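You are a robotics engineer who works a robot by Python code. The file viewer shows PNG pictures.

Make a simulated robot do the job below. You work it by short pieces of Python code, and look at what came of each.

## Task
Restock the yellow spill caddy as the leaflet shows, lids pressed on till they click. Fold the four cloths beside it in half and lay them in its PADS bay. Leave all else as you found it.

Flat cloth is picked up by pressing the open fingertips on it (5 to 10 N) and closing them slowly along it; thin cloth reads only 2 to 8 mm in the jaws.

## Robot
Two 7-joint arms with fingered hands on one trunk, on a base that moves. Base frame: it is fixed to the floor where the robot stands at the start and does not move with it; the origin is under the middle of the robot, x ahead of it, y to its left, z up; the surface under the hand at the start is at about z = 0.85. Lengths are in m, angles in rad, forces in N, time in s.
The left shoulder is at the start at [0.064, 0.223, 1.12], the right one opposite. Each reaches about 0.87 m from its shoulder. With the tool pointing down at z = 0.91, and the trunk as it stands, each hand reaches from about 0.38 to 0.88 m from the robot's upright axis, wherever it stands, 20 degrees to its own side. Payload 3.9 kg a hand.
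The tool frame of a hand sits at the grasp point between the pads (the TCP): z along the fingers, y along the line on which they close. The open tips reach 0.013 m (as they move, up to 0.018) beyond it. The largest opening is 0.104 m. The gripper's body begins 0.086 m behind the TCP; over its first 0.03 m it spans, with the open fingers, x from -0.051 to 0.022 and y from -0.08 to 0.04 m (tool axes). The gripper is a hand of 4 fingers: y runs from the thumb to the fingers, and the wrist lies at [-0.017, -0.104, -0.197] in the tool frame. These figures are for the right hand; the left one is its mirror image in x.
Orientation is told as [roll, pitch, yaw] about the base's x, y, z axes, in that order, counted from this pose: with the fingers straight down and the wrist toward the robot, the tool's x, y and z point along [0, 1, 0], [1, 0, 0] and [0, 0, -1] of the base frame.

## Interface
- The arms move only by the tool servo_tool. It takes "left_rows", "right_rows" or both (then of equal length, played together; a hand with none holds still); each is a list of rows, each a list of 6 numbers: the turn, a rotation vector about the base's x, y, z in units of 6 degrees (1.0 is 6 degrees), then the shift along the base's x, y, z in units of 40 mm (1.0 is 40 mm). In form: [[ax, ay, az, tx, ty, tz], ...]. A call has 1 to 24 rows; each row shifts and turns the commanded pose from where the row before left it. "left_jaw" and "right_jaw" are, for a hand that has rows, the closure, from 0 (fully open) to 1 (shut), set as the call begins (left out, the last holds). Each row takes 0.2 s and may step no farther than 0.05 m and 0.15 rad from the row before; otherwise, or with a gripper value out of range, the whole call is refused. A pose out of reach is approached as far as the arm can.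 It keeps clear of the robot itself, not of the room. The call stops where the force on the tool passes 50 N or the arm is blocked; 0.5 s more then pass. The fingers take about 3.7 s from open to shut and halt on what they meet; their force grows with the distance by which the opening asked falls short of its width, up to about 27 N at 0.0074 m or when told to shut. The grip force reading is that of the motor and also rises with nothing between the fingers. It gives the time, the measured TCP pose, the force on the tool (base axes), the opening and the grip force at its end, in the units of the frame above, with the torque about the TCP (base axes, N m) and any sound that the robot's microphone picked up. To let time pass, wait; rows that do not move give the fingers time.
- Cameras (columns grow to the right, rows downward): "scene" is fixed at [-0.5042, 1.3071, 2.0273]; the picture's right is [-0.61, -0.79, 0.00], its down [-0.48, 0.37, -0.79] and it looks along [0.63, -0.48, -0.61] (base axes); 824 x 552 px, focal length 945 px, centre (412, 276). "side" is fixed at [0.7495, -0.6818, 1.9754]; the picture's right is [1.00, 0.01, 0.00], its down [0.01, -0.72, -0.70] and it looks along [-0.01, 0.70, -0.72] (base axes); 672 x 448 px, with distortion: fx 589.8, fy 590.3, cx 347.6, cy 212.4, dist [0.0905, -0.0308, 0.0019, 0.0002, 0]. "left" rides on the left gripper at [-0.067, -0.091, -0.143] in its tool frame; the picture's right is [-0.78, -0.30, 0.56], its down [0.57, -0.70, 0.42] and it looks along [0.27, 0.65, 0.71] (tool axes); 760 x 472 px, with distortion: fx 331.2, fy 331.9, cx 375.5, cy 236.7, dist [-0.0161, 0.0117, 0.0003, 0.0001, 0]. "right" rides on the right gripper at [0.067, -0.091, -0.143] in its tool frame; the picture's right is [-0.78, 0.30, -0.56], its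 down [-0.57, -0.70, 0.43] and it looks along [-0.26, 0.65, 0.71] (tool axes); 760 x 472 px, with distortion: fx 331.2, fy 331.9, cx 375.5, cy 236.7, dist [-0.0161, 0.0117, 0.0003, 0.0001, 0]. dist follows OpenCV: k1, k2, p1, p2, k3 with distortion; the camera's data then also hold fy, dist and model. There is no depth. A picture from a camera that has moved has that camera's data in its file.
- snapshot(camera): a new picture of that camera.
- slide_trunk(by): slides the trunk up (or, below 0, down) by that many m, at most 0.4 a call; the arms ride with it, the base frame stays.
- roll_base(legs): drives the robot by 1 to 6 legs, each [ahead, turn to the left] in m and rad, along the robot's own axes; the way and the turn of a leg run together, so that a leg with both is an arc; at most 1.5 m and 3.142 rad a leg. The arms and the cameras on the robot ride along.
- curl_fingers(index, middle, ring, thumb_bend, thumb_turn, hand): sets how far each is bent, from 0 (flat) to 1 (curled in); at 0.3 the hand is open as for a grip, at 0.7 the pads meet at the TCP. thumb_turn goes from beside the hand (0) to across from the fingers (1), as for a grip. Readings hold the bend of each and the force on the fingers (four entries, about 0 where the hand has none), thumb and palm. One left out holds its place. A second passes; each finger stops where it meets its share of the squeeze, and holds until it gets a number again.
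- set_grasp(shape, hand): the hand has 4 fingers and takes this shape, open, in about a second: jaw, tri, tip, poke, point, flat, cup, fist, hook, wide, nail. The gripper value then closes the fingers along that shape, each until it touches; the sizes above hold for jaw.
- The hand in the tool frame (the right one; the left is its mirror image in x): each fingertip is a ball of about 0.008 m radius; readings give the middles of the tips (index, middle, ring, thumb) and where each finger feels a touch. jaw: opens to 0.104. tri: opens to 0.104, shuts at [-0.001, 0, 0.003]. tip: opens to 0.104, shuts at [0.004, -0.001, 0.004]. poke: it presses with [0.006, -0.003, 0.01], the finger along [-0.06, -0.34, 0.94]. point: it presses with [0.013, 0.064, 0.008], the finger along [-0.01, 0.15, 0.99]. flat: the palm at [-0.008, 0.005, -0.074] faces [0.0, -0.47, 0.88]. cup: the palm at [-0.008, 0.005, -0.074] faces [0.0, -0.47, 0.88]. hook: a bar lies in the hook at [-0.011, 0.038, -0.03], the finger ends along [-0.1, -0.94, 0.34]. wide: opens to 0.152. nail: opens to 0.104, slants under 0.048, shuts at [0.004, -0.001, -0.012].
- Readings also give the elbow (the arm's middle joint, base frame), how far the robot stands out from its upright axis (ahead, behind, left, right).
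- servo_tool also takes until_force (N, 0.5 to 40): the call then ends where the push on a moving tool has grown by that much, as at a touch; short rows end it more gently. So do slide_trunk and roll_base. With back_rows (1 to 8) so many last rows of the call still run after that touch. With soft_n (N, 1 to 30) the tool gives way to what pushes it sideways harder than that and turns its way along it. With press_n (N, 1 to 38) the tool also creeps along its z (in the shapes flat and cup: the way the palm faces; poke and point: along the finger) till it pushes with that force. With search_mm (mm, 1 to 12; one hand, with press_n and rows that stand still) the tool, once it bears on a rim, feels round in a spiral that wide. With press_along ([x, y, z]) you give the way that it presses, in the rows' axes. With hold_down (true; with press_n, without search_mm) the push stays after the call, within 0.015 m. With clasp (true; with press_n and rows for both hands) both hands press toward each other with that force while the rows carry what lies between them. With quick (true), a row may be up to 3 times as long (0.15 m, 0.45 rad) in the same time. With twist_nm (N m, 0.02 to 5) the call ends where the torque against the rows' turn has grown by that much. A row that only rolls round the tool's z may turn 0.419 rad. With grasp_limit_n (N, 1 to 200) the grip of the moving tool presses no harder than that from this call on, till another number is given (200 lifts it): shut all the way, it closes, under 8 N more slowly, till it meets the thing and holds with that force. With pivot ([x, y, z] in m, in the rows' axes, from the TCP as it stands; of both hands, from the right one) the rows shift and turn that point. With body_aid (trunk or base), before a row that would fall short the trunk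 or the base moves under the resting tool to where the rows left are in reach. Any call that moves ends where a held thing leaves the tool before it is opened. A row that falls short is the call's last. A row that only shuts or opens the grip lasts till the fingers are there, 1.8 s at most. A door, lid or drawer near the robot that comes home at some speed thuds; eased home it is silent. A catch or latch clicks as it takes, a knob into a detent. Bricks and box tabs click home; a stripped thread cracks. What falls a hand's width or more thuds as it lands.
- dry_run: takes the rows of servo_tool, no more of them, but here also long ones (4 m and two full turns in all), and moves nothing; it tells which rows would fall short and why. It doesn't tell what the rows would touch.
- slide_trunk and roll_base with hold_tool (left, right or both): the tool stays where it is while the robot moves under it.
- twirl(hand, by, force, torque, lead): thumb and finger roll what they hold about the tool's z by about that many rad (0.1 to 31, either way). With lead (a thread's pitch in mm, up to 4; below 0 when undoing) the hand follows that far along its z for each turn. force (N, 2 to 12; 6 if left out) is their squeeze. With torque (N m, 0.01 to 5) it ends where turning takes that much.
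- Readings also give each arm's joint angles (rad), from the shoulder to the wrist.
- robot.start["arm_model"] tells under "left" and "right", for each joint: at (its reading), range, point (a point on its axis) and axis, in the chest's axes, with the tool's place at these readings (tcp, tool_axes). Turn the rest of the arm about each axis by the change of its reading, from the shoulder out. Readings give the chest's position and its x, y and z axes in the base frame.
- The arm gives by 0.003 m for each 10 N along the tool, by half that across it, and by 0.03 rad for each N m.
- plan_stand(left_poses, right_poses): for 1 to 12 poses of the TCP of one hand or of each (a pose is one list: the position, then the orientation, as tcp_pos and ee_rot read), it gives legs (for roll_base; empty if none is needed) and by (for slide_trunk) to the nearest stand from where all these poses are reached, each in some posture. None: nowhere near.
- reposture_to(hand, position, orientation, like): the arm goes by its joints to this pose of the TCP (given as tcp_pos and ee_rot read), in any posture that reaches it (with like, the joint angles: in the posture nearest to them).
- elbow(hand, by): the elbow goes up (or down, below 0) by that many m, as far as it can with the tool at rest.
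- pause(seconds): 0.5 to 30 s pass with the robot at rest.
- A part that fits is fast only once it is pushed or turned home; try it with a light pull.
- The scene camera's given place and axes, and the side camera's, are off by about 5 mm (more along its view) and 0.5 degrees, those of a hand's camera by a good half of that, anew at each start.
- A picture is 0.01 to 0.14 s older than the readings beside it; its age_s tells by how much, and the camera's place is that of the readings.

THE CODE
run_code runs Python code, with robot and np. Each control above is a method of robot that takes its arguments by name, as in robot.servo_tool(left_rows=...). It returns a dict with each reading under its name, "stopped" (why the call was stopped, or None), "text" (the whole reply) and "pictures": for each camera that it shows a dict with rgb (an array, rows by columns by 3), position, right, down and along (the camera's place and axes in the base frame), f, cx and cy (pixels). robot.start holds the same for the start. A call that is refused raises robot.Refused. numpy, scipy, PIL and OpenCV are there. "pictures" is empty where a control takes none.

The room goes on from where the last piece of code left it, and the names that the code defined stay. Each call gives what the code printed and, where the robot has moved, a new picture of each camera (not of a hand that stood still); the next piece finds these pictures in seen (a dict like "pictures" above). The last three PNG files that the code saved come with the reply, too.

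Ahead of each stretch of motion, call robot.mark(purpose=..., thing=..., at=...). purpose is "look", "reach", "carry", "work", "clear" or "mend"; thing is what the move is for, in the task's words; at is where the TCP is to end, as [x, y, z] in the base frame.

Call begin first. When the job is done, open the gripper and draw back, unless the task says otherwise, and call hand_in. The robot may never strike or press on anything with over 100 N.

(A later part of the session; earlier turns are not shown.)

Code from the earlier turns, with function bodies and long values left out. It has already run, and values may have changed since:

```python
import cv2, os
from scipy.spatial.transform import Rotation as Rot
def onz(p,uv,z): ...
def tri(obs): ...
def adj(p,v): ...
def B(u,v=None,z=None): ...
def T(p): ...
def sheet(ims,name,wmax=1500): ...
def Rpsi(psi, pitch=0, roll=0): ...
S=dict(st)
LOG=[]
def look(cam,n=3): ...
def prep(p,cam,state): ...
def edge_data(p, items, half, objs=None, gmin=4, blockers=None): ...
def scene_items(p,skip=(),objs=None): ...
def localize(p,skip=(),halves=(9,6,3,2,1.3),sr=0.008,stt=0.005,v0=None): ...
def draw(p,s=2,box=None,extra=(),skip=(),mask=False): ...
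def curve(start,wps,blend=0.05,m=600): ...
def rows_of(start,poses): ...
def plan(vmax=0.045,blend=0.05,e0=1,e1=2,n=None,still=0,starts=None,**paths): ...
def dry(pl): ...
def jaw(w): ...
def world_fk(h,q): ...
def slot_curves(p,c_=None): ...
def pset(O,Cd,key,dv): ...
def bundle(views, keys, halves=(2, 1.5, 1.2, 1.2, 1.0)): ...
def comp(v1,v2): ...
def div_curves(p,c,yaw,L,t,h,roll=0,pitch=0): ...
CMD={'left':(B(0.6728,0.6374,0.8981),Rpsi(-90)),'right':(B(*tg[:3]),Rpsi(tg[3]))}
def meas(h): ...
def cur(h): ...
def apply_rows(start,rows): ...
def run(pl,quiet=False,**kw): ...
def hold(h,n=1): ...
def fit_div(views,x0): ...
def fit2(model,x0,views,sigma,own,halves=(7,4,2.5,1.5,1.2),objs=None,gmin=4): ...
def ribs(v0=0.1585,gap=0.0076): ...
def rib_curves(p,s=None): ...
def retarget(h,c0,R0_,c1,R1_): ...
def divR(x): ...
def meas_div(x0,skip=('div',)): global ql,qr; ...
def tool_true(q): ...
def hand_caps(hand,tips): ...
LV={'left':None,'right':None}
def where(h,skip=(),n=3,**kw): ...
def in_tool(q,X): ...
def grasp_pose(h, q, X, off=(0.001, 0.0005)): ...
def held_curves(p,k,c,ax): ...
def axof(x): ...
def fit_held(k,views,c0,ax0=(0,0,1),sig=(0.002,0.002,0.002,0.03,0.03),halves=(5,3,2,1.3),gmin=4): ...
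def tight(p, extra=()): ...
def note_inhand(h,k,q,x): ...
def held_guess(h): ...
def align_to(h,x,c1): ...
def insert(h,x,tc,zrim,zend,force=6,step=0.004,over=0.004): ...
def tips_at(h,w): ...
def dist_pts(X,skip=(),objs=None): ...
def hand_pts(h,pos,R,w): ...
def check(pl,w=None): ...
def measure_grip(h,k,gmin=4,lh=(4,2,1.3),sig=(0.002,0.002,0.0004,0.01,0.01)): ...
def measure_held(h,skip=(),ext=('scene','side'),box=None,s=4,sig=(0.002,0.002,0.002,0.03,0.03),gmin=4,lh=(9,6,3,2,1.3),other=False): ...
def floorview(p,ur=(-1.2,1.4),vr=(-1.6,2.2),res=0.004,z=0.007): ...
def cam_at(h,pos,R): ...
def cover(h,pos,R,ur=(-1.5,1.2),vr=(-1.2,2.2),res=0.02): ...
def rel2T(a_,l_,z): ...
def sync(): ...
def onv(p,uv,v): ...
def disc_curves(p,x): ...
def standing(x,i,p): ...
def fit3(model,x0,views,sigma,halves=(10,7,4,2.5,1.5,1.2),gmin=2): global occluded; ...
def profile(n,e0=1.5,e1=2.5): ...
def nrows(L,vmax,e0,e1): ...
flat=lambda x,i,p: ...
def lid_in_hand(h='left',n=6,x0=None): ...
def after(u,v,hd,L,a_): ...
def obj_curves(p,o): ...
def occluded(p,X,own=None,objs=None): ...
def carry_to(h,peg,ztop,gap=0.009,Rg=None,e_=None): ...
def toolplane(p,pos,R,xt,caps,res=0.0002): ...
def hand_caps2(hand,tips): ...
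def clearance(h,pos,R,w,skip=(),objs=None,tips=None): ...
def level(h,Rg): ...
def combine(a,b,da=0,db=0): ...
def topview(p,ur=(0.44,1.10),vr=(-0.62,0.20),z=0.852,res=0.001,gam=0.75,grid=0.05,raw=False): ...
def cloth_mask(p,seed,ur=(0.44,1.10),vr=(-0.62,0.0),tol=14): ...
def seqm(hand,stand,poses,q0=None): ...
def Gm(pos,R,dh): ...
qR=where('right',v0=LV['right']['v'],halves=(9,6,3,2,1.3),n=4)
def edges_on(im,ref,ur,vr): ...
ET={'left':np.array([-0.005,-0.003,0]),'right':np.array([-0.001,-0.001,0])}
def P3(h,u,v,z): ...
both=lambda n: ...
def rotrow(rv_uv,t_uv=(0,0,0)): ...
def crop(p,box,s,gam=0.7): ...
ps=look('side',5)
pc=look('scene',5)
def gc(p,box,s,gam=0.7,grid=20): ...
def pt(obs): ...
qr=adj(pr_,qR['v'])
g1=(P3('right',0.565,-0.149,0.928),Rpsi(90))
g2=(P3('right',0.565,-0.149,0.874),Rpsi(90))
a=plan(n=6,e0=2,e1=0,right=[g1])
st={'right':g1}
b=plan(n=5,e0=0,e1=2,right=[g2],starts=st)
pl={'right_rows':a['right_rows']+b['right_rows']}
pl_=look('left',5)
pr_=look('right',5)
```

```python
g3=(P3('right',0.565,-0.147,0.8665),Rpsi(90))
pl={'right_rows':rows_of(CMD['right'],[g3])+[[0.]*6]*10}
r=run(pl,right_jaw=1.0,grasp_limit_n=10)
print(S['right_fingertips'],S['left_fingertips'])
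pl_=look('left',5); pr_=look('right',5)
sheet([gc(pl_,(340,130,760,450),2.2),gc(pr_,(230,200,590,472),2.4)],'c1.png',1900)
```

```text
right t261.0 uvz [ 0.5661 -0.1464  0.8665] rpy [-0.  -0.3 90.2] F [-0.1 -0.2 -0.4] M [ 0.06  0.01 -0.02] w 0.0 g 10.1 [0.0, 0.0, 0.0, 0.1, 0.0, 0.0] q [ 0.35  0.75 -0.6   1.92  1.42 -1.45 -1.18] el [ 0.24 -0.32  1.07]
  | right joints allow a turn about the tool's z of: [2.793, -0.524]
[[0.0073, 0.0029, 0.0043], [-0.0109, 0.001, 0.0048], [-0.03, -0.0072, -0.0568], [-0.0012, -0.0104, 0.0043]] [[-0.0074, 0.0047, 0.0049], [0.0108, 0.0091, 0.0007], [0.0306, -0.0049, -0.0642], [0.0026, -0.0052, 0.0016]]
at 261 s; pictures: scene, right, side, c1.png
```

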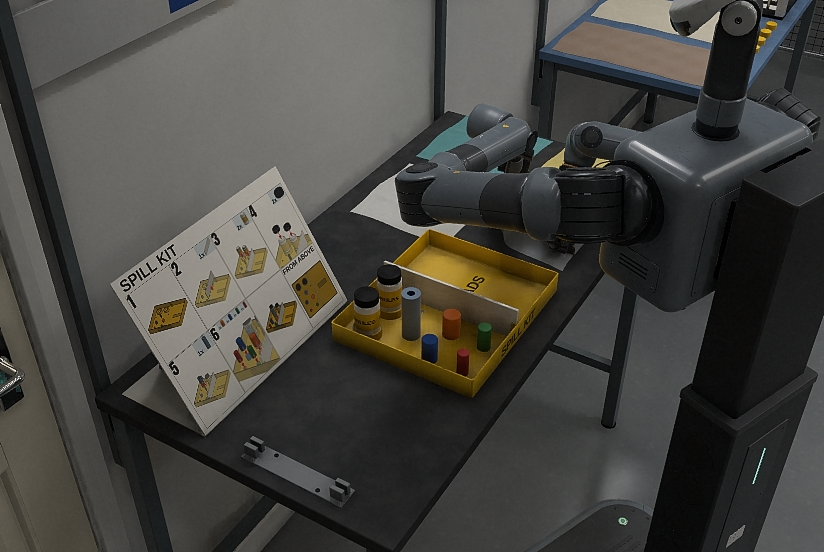

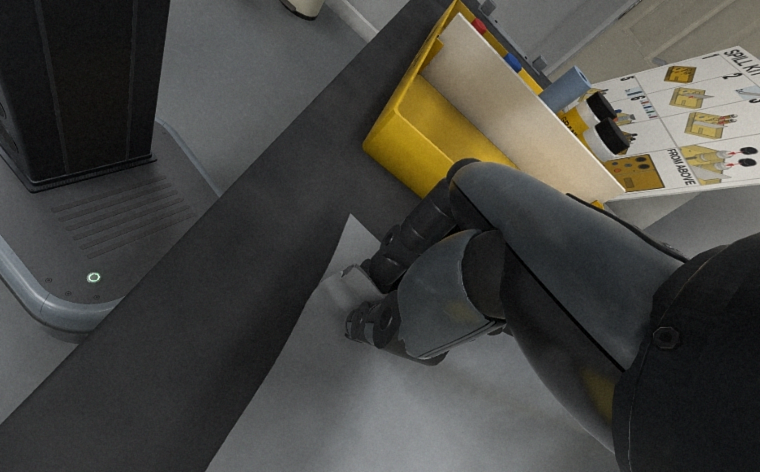

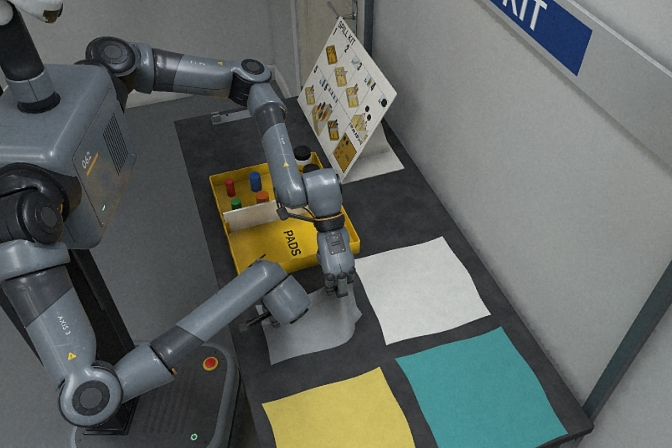

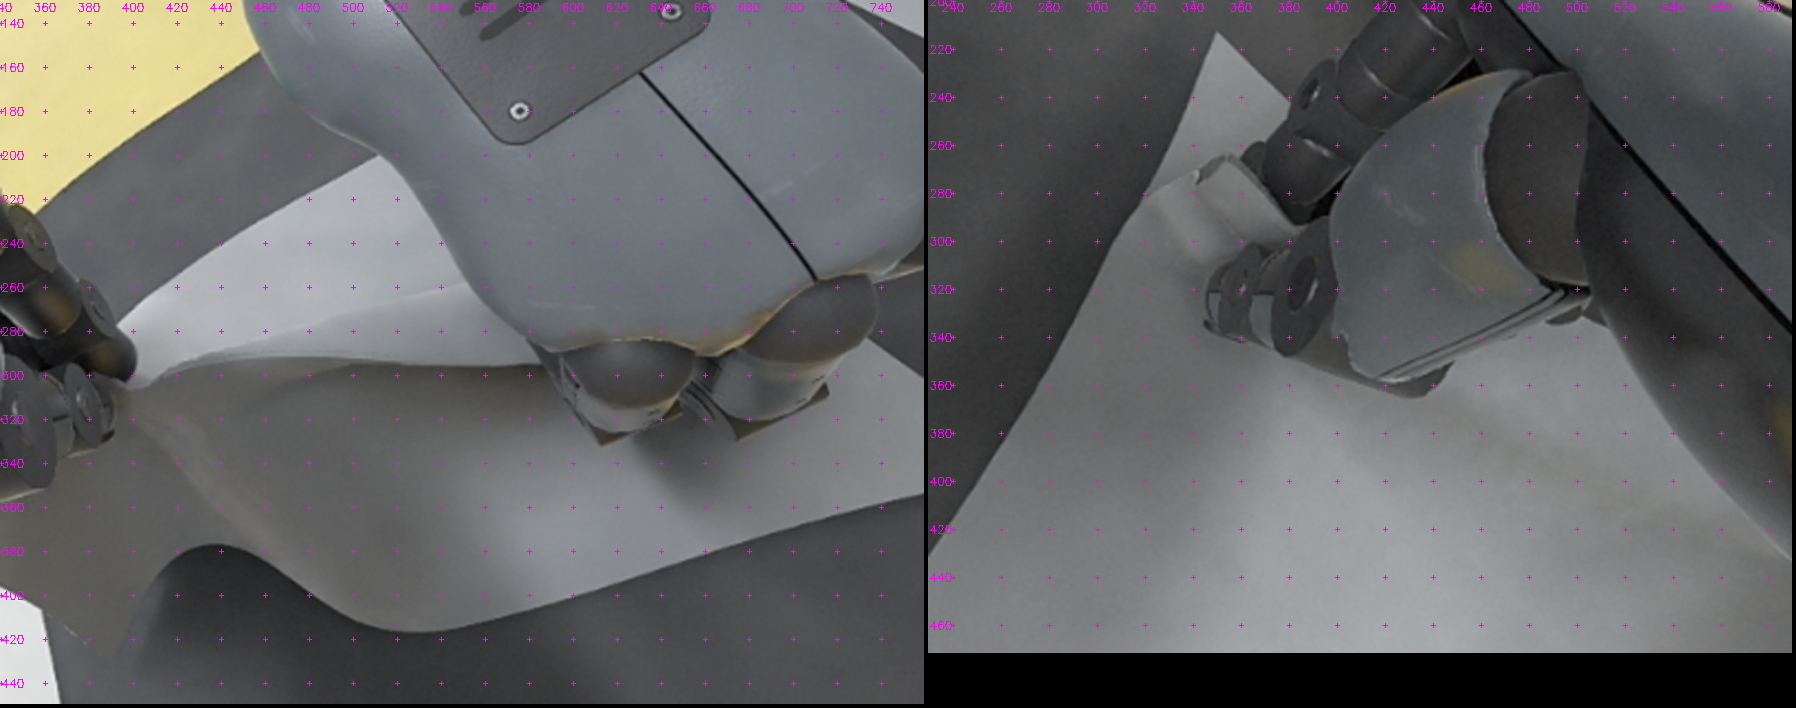

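```python
tL=(P3('left',0.715,-0.150,1.045),Rpsi(-90)); tR=(P3('right',0.568,-0.148,1.015),Rpsi(90))
pl=plan(vmax=0.018,e0=3,e1=3,left=[tL],right=[tR]); check(pl,{'left':0.0,'right':0.0})
robot.mark(purpose='work',thing='grey cloth',at=list(map(float,(tL[0]+tR[0])/2)))
r=run(pl)
print(S['right_fingertips'],S['left_fingertips'])
pl_=look('left',5); pr_=look('right',5); ps=look('side',5); pc=look('scene',5)
sheet([gc(pl_,(300,130,760,472),2),gc(pr_,(230,200,590,472),2.4),gc(ps,(230,220,400,380),5),gc(pc,(470,130,640,290),5)],'c1.png',1900)
```

```text
left 135 136 139 144 149 155 160 165 171 176 179 181
   right 76 77 79 85 94 104 114 124 135 144 150 153
   hh 50 52 55 59 64 66 68 71 73 76 77 78
left t263.9 uvz [ 0.7208 -0.1464  1.0449] rpy [  0.2   0.1 -90. ] F [ 0.1 -0.   0.4] M [ 0.03 -0.   -0.02] w 0.0 g 26.8 [0.0, 0.0, 0.1, 0.1, 0.0, 0.0] q [ 1.25  0.72 -1.17  1.74  1.38 -0.94  0.06] el [0.66 0.3  1.24]
right t263.9 uvz [ 0.5694 -0.1477  1.0154] rpy [ 0.  -0.3 90.3] F [-0.1 -0.2 -0.6] M [ 0.07  0.01 -0.02] w 0.0 g 9.8 [0.0, 0.1, 0.1, 0.0, 0.0, 0.0] q [ 0.49  0.84 -0.4   2.1   1.66 -1.64 -0.93] el [ 0.26 -0.34  1.11]
  | left joints allow a turn about the tool's z of: [1.571, -1.222]
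  | right joints allow a turn about the tool's z of: [2.618, -1.396]
[[0.0073, 0.0029, 0.0043], [-0.0109, 0.001, 0.0048], [-0.0302, -0.0054, -0.0641], [-0.0012, -0.0104, 0.0043]] [[-0.0074, 0.0047, 0.0049], [0.0108, 0.0091, 0.0007], [0.0306, -0.0049, -0.0642], [0.0026, -0.0052, 0.0016]]
at 264 s; pictures: scene, right, left, side, c1.png
```

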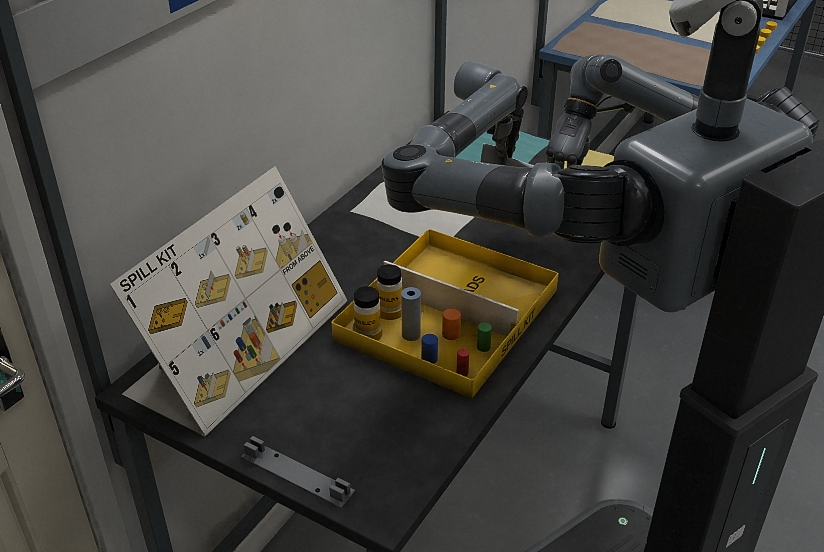

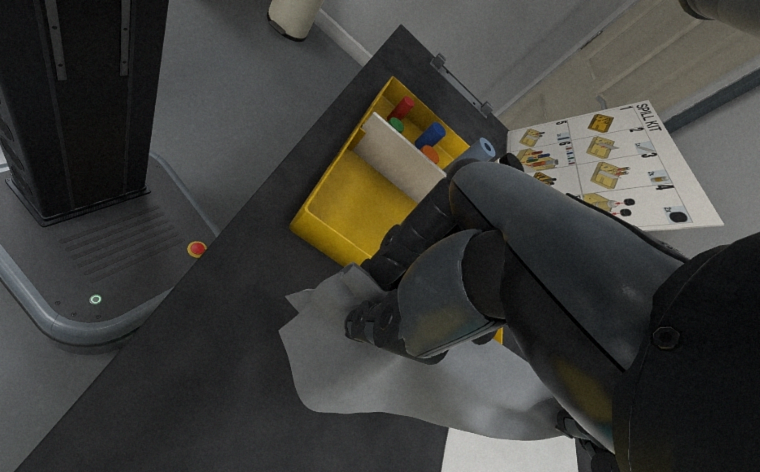

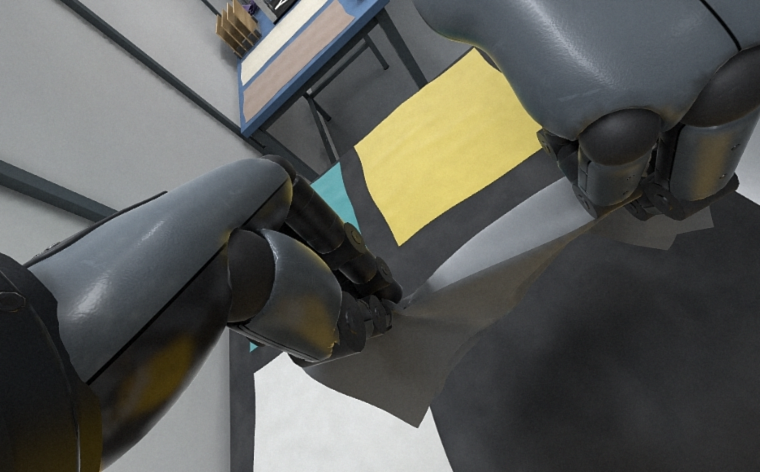

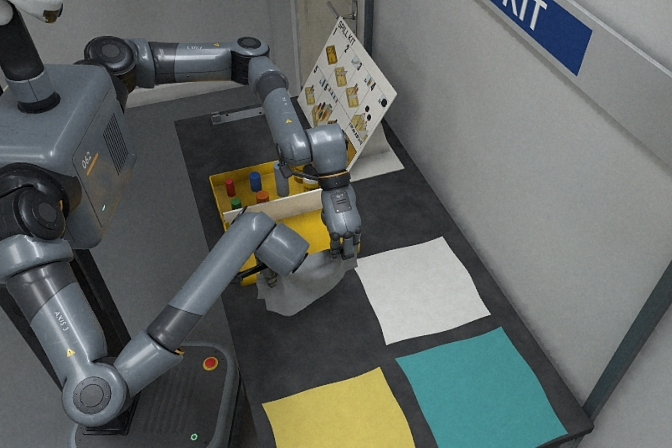

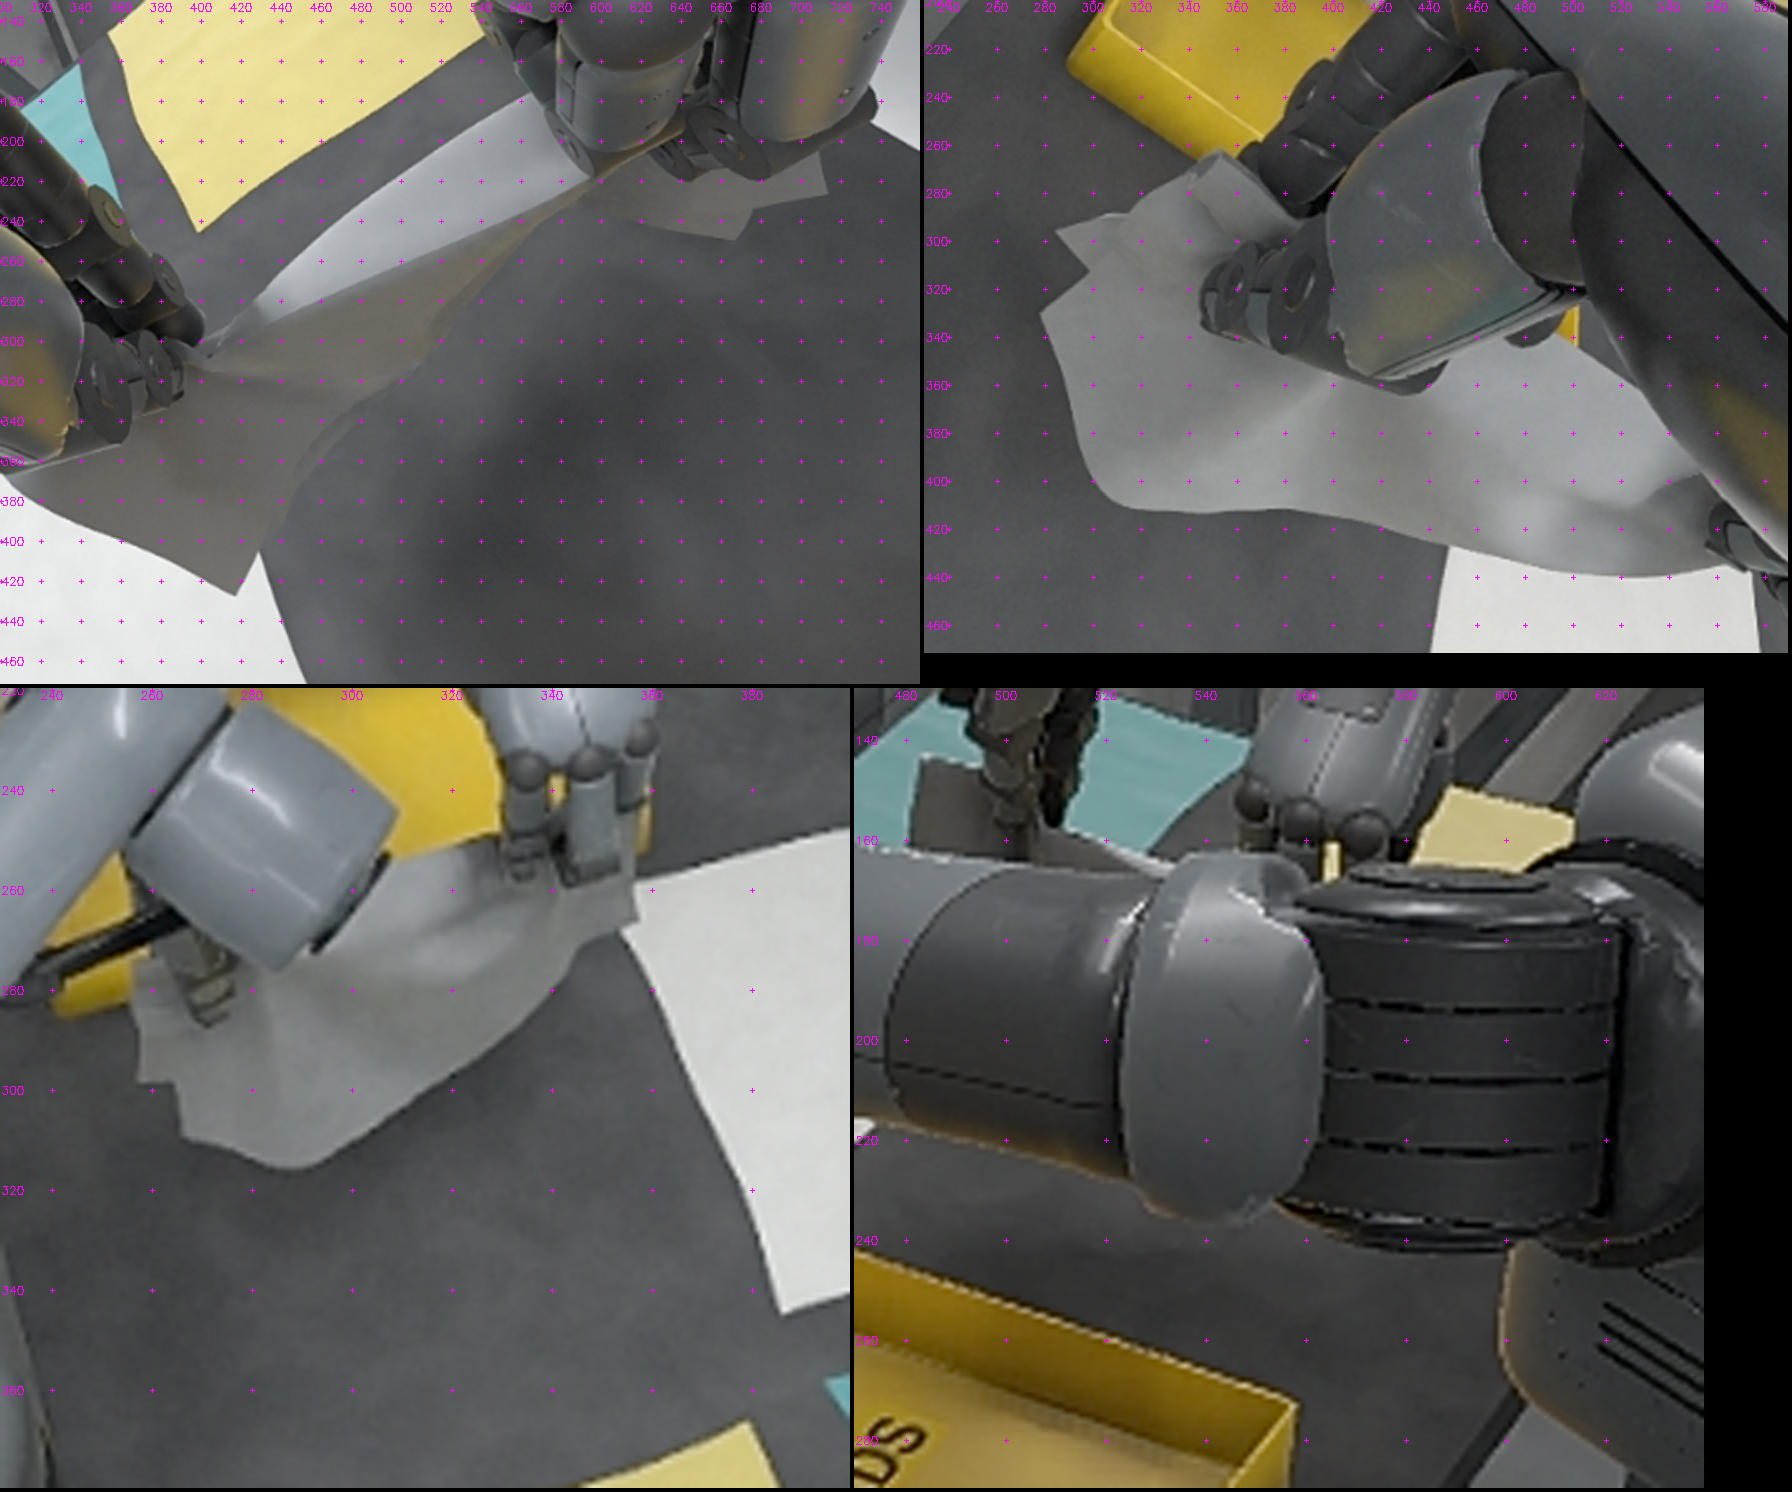

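```python
qr=adj(pr_,qR['v']); ql=adj(pl_,np.r_[B(-0.006,0.008,0.0),B(-0.005,-0.002,0)])
print('yellow corner via left cam',T(onz(ql,(399,246),0.852)),' side:',T(onz(ps,(379.5,366.5),0.852)))
for nm,obs in [('A1',[(qr,(285,296)),(ql,(713,226)),(ps,(257,298))]),('A2',[(qr,(285,296)),(ql,(668,249)),(ps,(257,298))]),('B1',[(qr,(278,330)),(ql,(668,249)),(ps,(266,309))]),('B2',[(qr,(278,330)),(ql,(713,226)),(ps,(266,309))]),
               ('far1',[(ql,(417,428)),(ps,(357,266))]),('ridge far',[(ql,(303,367)),(pc,(483,144))]),('ridge near',[(qr,(352,262)),(ps,(256,275))]),('bulge',[(qr,(310,410)),(ps,(287,315))])]:
    print(nm,end=' '); pt(obs)
for uv in [(417,428),(440,372),(500,322),(560,245)]: print(uv,[T(onz(ql,uv,z_)).round(3).tolist() for z_ in (0.91,0.93,0.95)])
for uv in [(357,266),(340,278),(320,295),(287,315)]: print(uv,[T(onz(ps,uv,z_)).round(3).tolist() for z_ in (0.91,0.93,0.95)])
for uv in [(310,410),(380,411),(450,427),(520,440)]: print(uv,[T(onz(qr,uv,z_)).round(3).tolist() for z_ in (0.91,0.93,0.95)])
```

```text
yellow corner via left cam [ 0.7464 -0.3278  0.852 ]  side: [ 0.746  -0.3283  0.852 ]
A1 [ 0.54   -0.1331  0.939 ] [[-0.5, -1.4], [-0.9, 0.1], [0.0, -0.1]]
A2 [ 0.5546 -0.1353  0.9244] [[7.3, 16.8], [13.1, -1.8], [7.6, 2.8]]
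B1 [ 0.5543 -0.1441  0.9054] [[-0.5, -1.3], [-0.8, 0.0], [0.4, 0.2]]
B2 [ 0.5388 -0.1412  0.9223] [[-8.4, -20.5], [-15.5, 2.4], [-7.8, -3.4]]
far1 [ 0.7755 -0.1132  0.9221] [[-0.1, 0.1], [-0.3, 0.2]]
ridge far [ 0.756  -0.1313  1.0629] [[0.1, -0.0], [-0.1, -0.2]]
ridge near [ 0.5449 -0.1458  1.0341] [[-0.2, 0.2], [-0.1, -1.1]]
bulge [ 0.5926 -0.1909  0.9354] [[-0.8, 0.0], [1.5, -2.0]]
(417, 428) [[0.781, -0.116, 0.91], [0.772, -0.112, 0.93], [0.762, -0.108, 0.95]]
(440, 372) [[0.744, -0.145, 0.91], [0.737, -0.139, 0.93], [0.73, -0.133, 0.95]]
(500, 322) [[0.679, -0.156, 0.91], [0.677, -0.149, 0.93], [0.675, -0.142, 0.95]]
(560, 245) [[0.606, -0.186, 0.91], [0.609, -0.177, 0.93], [0.612, -0.167, 0.95]]
(357, 266) [[0.78, -0.104, 0.91], [0.774, -0.119, 0.93], [0.768, -0.134, 0.95]]
(340, 278) [[0.732, -0.123, 0.91], [0.726, -0.138, 0.93], [0.721, -0.152, 0.95]]
(320, 295) [[0.674, -0.152, 0.91], [0.67, -0.166, 0.93], [0.666, -0.18, 0.95]]
(287, 315) [[0.592, -0.177, 0.91], [0.589, -0.191, 0.93], [0.587, -0.205, 0.95]]
(310, 410) [[0.603, -0.185, 0.91], [0.595, -0.189, 0.93], [0.587, -0.194, 0.95]]
(380, 411) [[0.661, -0.162, 0.91], [0.649, -0.168, 0.93], [0.636, -0.174, 0.95]]
(450, 427) [[0.739, -0.144, 0.91], [0.72, -0.152, 0.93], [0.702, -0.159, 0.95]]
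(520, 440) [[0.838, -0.118, 0.91], [0.812, -0.128, 0.93], [0.785, -0.138, 0.95]]
at 264 s; pictures: none, as the robot has not moved
```

```python
RLc,RRc=Rpsi(-90),Rpsi(90)
wl=[(P3('left',0.737,v_,z_),RLc) for v_,z_ in [(-0.04,0.988),(0.04,0.938),(0.106,0.899)]]
wr=[(P3('right',0.591,v_,z_),RRc) for v_,z_ in [(-0.055,0.958),(0.015,0.925),(0.070,0.882)]]
pl=plan(vmax=0.017,e0=3,e1=3,blend=0.04,left=wl,right=wr); check(pl,{'left':0.0,'right':0.0})
n_=len(pl['left_rows']); PL_=[apply_rows(CMD['left'],pl['left_rows'][:i+1])[0] for i in range(n_)]; PR_=[apply_rows(CMD['right'],pl['right_rows'][:i+1])[0] for i in range(n_)]
print([round(float(np.linalg.norm(T(a_)+ET['left']-T(b_)-ET['right'])),3) for a_,b_ in zip(PL_,PR_)])
for w_ in (0.0,0.02,0.03): print(w_,[clearance('left',B(0.737,v_,z_),RLc,w_) for v_,z_ in [(0.106,0.899),(0.112,0.899),(0.106,0.885),(0.1,0.875)]],[clearance('right',B(0.591,v_,z_),RRc,w_) for v_,z_ in [(0.07,0.87),(0.09,0.87),(0.1,0.87),(0.11,0.90)]])
print(robot.dry_run(**{k:v[:24] for k,v in pl.items()})['text'],n_)
```

```text
left 177 170 159 145 131 118 106 94 84 75 65 58 54 53 53 58 51 34 22 14:div 10:div
   right 150 144 134 121 108 96 84 72 60 50 41 36 30 27 29 33 36 43 43 38 35
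   hh 78 78 78 78 78 77 77 77 77 77 76 76 75 75 75 75 75 75 75 75 75
[0.15, 0.15, 0.15, 0.15, 0.15, 0.15, 0.15, 0.15, 0.15, 0.15, 0.149, 0.149, 0.149, 0.149, 0.149, 0.149, 0.15, 0.15, 0.151, 0.151, 0.151]
0.0 [(13, 'div'), (7, 'div'), (5, 'div'), (10, 'div')] [(36, 'div'), (16, 'div'), (6, 'div'), (-3, 'div')]
0.02 [(8, 'div'), (2, 'div'), (2, 'div'), (6, 'div')] [(32, 'div'), (12, 'div'), (2, 'div'), (-4, 'div')]
0.03 [(6, 'div'), (0, 'div'), (0, 'div'), (4, 'div')] [(31, 'div'), (11, 'div'), (1, 'div'), (-5, 'div')]
every row is in reach
left fingertips at the last pose, as now bent (base frame): [[0.651, 0.357, 0.894], [0.669, 0.36, 0.899], [0.682, 0.38, 0.963], [0.657, 0.37, 0.898]]
right fingertips at the last pose, as now bent (base frame): [[0.522, 0.276, 0.878], [0.54, 0.28, 0.877], [0.559, 0.281, 0.946], [0.534, 0.266, 0.878]] 21
at 264 s; pictures: scene, side
```

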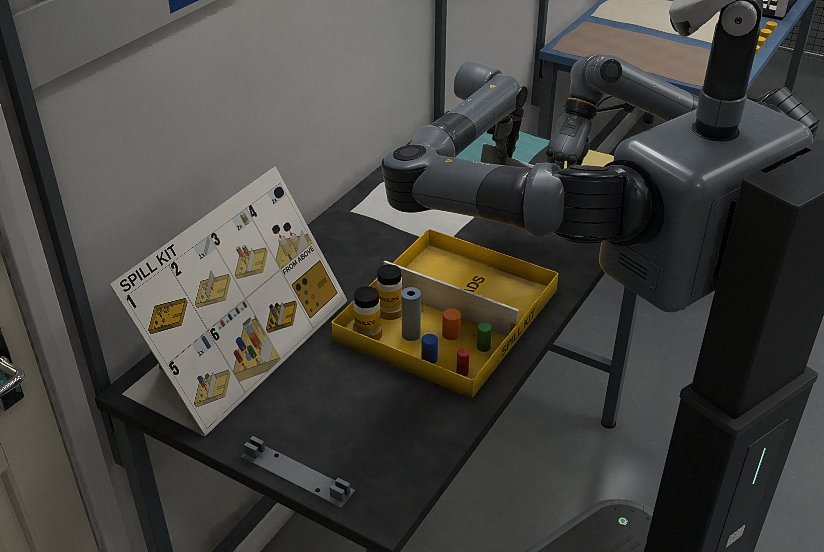

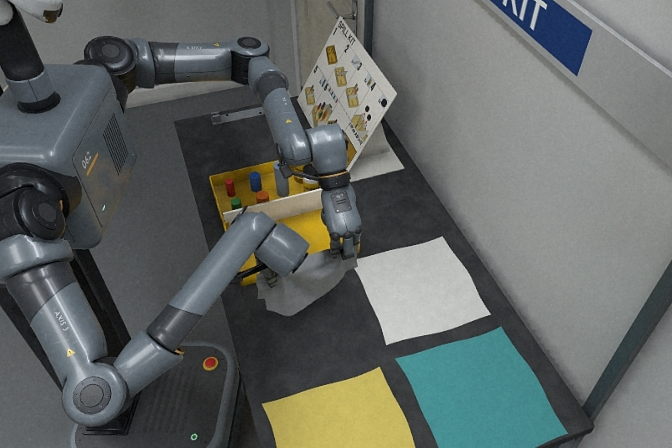

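```python
robot.mark(purpose='carry',thing='grey cloth',at=list(map(float,(wl[-1][0]+wr[-1][0])/2)))
r=run(pl)
def views(name='c1.png'):
    global pl_,pr_,ps,pc
    pl_=look('left',4); pr_=look('right',4); ps=look('side',4); pc=look('scene',4)
    sheet([gc(pl_,(260,100,760,472),1.8),gc(pr_,(200,150,620,472),2.1),gc(ps,(210,180,380,300),5),gc(pc,(390,210,580,330),5)],name,1900)
views()
```

```text
left t269.2 uvz [0.7422 0.1095 0.8982] rpy [  0.1   0.4 -90.3] F [-0.4 -0.4  0.1] M [ 0.05 -0.04  0.  ] w 0.0 g 26.4 [0.0, 0.0, 0.0, 0.0, 0.1, 0.1] q [ 0.78  1.32 -1.18  2.02  1.56 -0.63 -0.47] el [0.59 0.49 1.23]
right t269.2 uvz [0.5927 0.0705 0.8823] rpy [-0.1  0.  90.1] F [ 0.1 -0.1 -0.4] M [ 0.06  0.01 -0.01] w 0.0 g 9.8 [0.0, 0.1, 0.1, 0.1, 0.0, 0.0] q [ 0.54  0.4  -0.96  1.91  1.11 -1.32 -0.73] el [ 0.33 -0.24  1.04]
  | left joints allow a turn about the tool's z of: [2.967, -2.094]
  | right joints allow a turn about the tool's z of: [2.094, -1.92]
at 269 s; pictures: scene, right, left, side, c1.png
```

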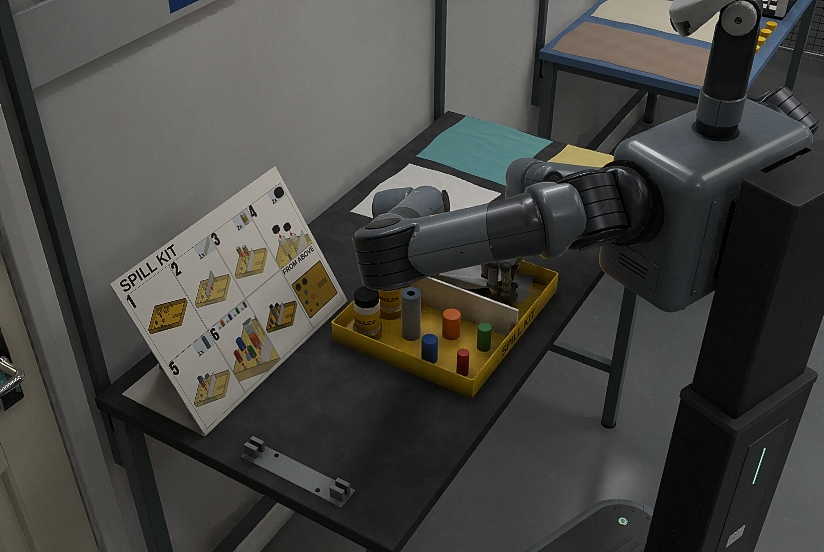

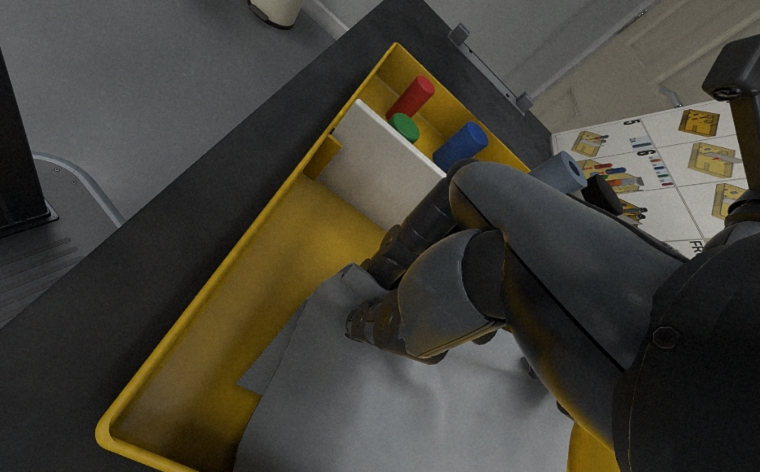

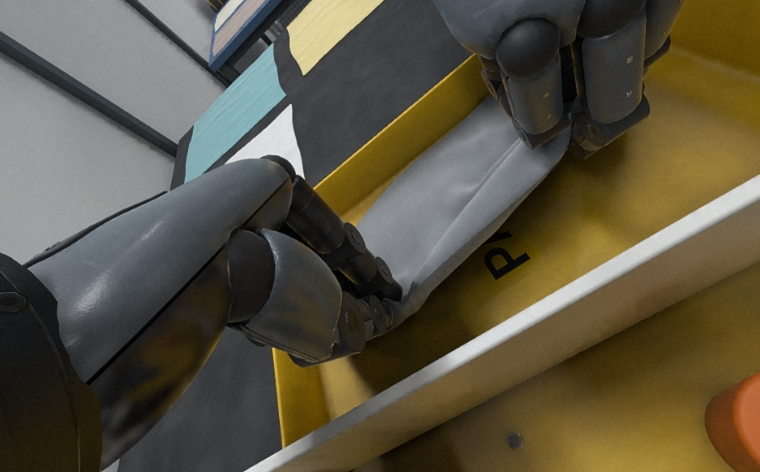

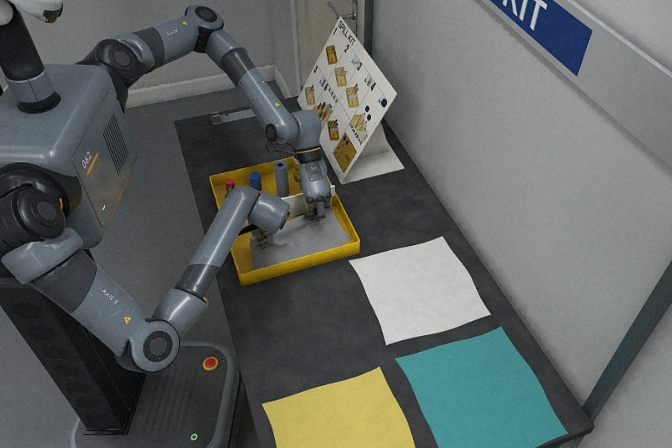

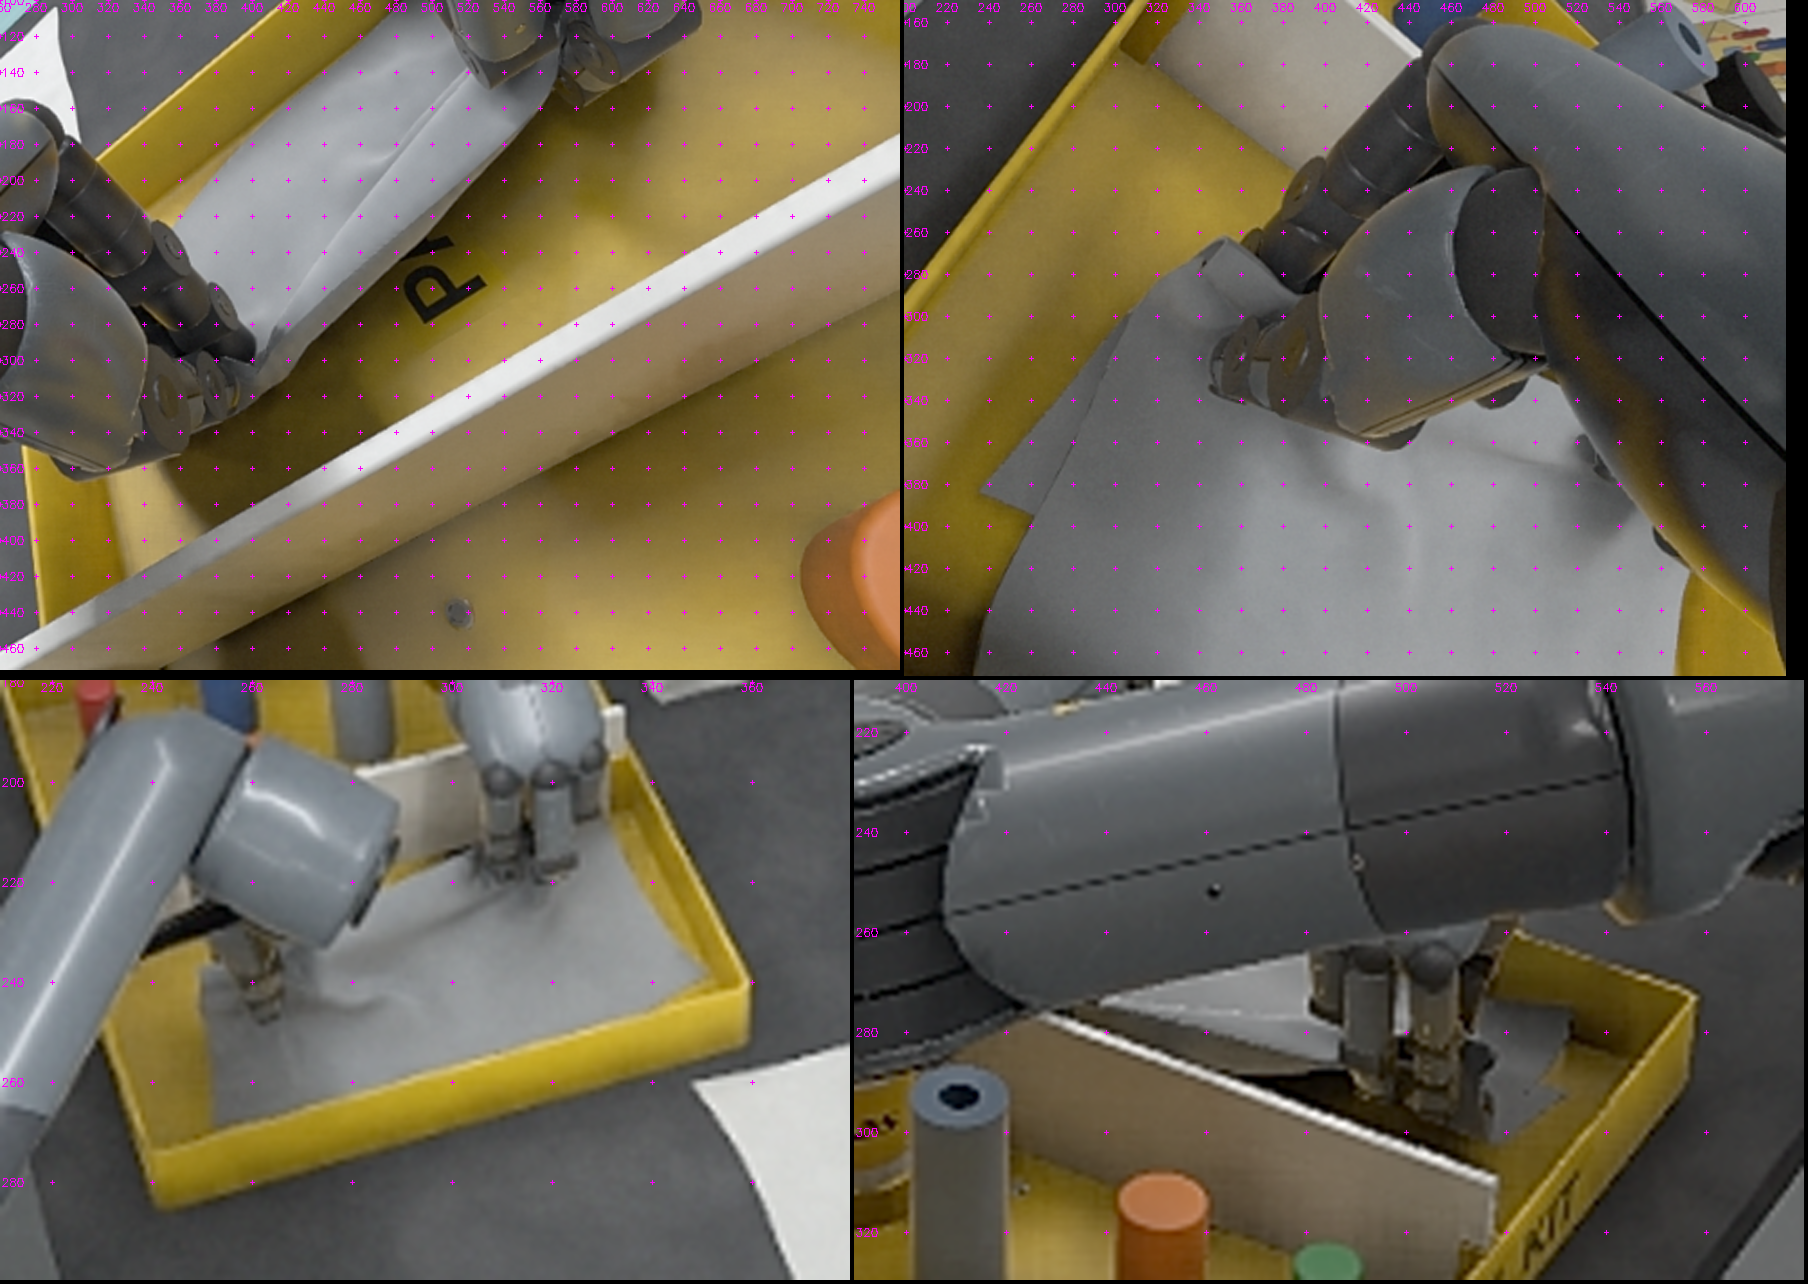

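```python
def tops(name='c2.png',z=0.858,ur=(0.50,0.84),vr=(-0.05,0.18),cams=None):
    global ql,qr
    ql=localize(pl_,v0=LV['left']['v'] if np.any(LV['left']['v']) else np.r_[B(-0.01,0.003,0),B(-0.003,-0.003,0)],halves=(9,6,3,2,1.3)); qr=localize(pr_,v0=LV['right']['v'],halves=(9,6,3,2,1.3))
    for h,q in (('left',ql),('right',qr)):
        pt_,Rt=tool_true(q); print(h,q['q'],'true-told',T(pt_-q['tcp']))
        if q['q'][0]>60: LV[h]=q
    sheet([topview(p_,ur,vr,z=z,res=0.0005,grid=0.02) for p_ in (cams or (ql,qr,ps,pc))],name,1900)
tops()
```

```text
left (5, 0.55, 0.6) true-told [0. 0. 0.]
right (154, 0.32, 0.72) true-told [ 0.0004 -0.0001  0.0077]
at 269 s; pictures: c2.png
```

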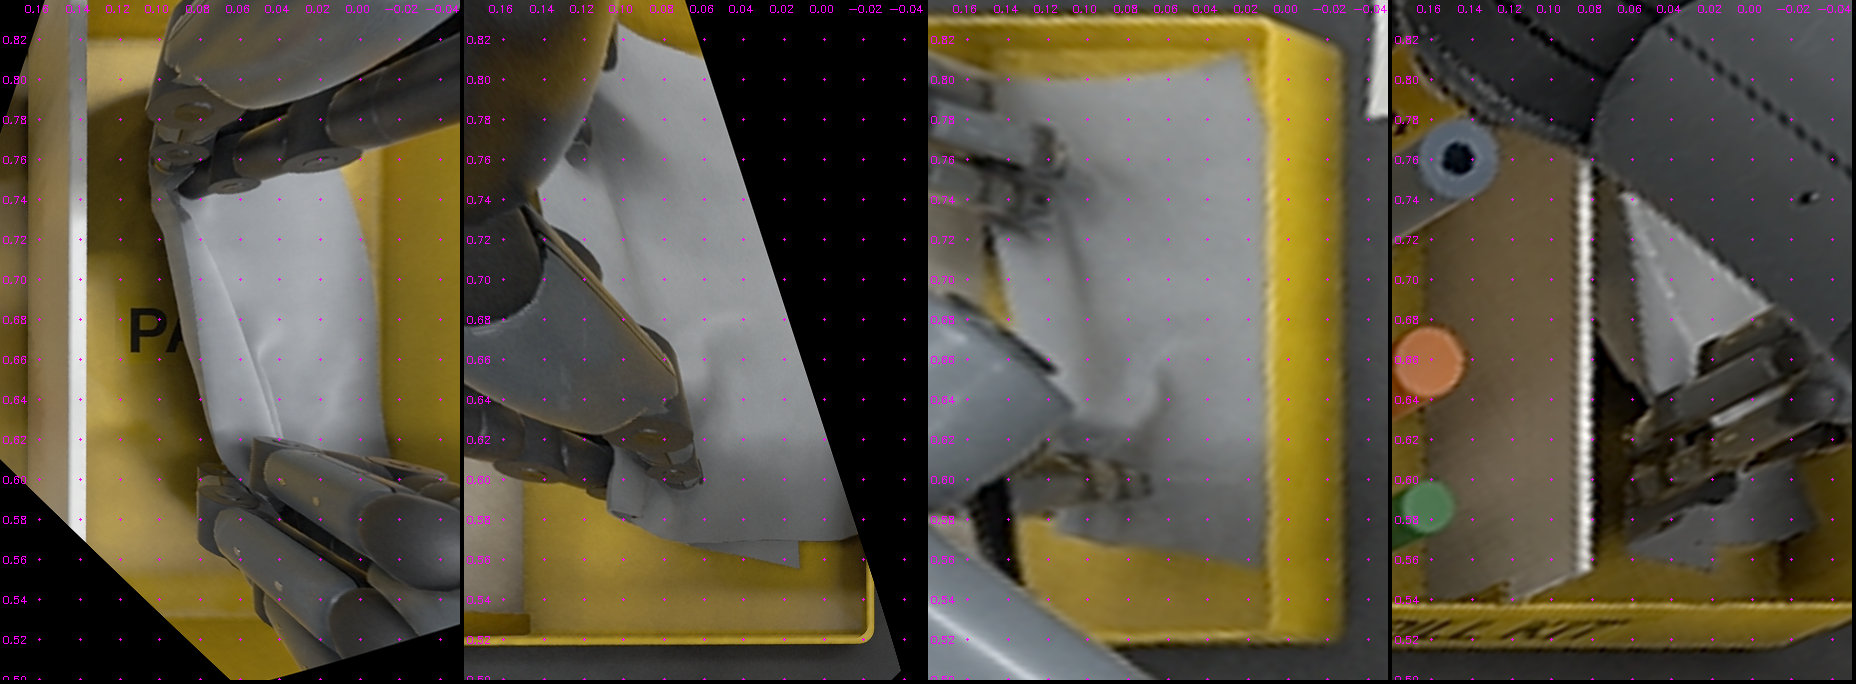

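```python
def Rlean(psi,deg): return Rot.from_rotvec(B(np.radians(deg),0,0)).as_matrix()@Rpsi(psi)
print([clearance('right',B(0.583,v_,0.870),Rlean(90,8),0.016) for v_ in (0.068,0.098,0.104)])
g1=(B(0.592,0.069,0.8725),Rlean(90,8))
pl=plan(n=3,e0=1,e1=1,right=[g1])
robot.mark(purpose='work',thing='grey cloth',at=list(map(float,B(0.583,0.10,0.869))))
r=run(pl)
rows=[[0.]*6]*4+[rotrow((0,0,0),(-0.0017,0.0052,0))]*6
r=run({'right_rows':rows},press_n=3,right_jaw=jaw(0.016))
views(); tops()
```

```text
[(34, 'wall'), (10, 'div'), (4, 'div')]
right t270.2 uvz [0.5935 0.0685 0.8727] rpy [ 0.  -7.9 90.1] F [ 0.1  0.2 -0.1] M [ 0.02  0.   -0.01] w 0.0 g 10.1 [0.0, 0.0, 0.0, 0.1, 0.0, 0.0] q [ 0.48  0.42 -0.9   1.88  1.23 -1.25 -0.87] el [ 0.31 -0.24  1.04]
  | right joints allow a turn about the tool's z of: [1.92, -2.793]
right t273.3 uvz [0.5833 0.1002 0.8683] rpy [ 0.  -7.7 90.2] F [ 0.  -0.4  0.5] M [ 0.03 -0.01 -0.02] w 0.015 g 0.0 [0.1, 0.0, 0.0, 0.0, 0.0, 0.0] q [ 0.47  0.37 -0.96  1.88  1.16 -1.23 -0.81] el [ 0.31 -0.23  1.03]
  | right joints allow a turn about the tool's z of: [1.745, -2.269]
  (right: aim taken from the reading; it differed by [ 0.0015 -0.     -0.0042])
left (7, 0.5, 0.57) true-told [0. 0. 0.]
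right (94, 0.22, 0.85) true-told [0.0006 0.0059 0.0044]
at 273 s; pictures: scene, right, side, c1.png, c2.png
```

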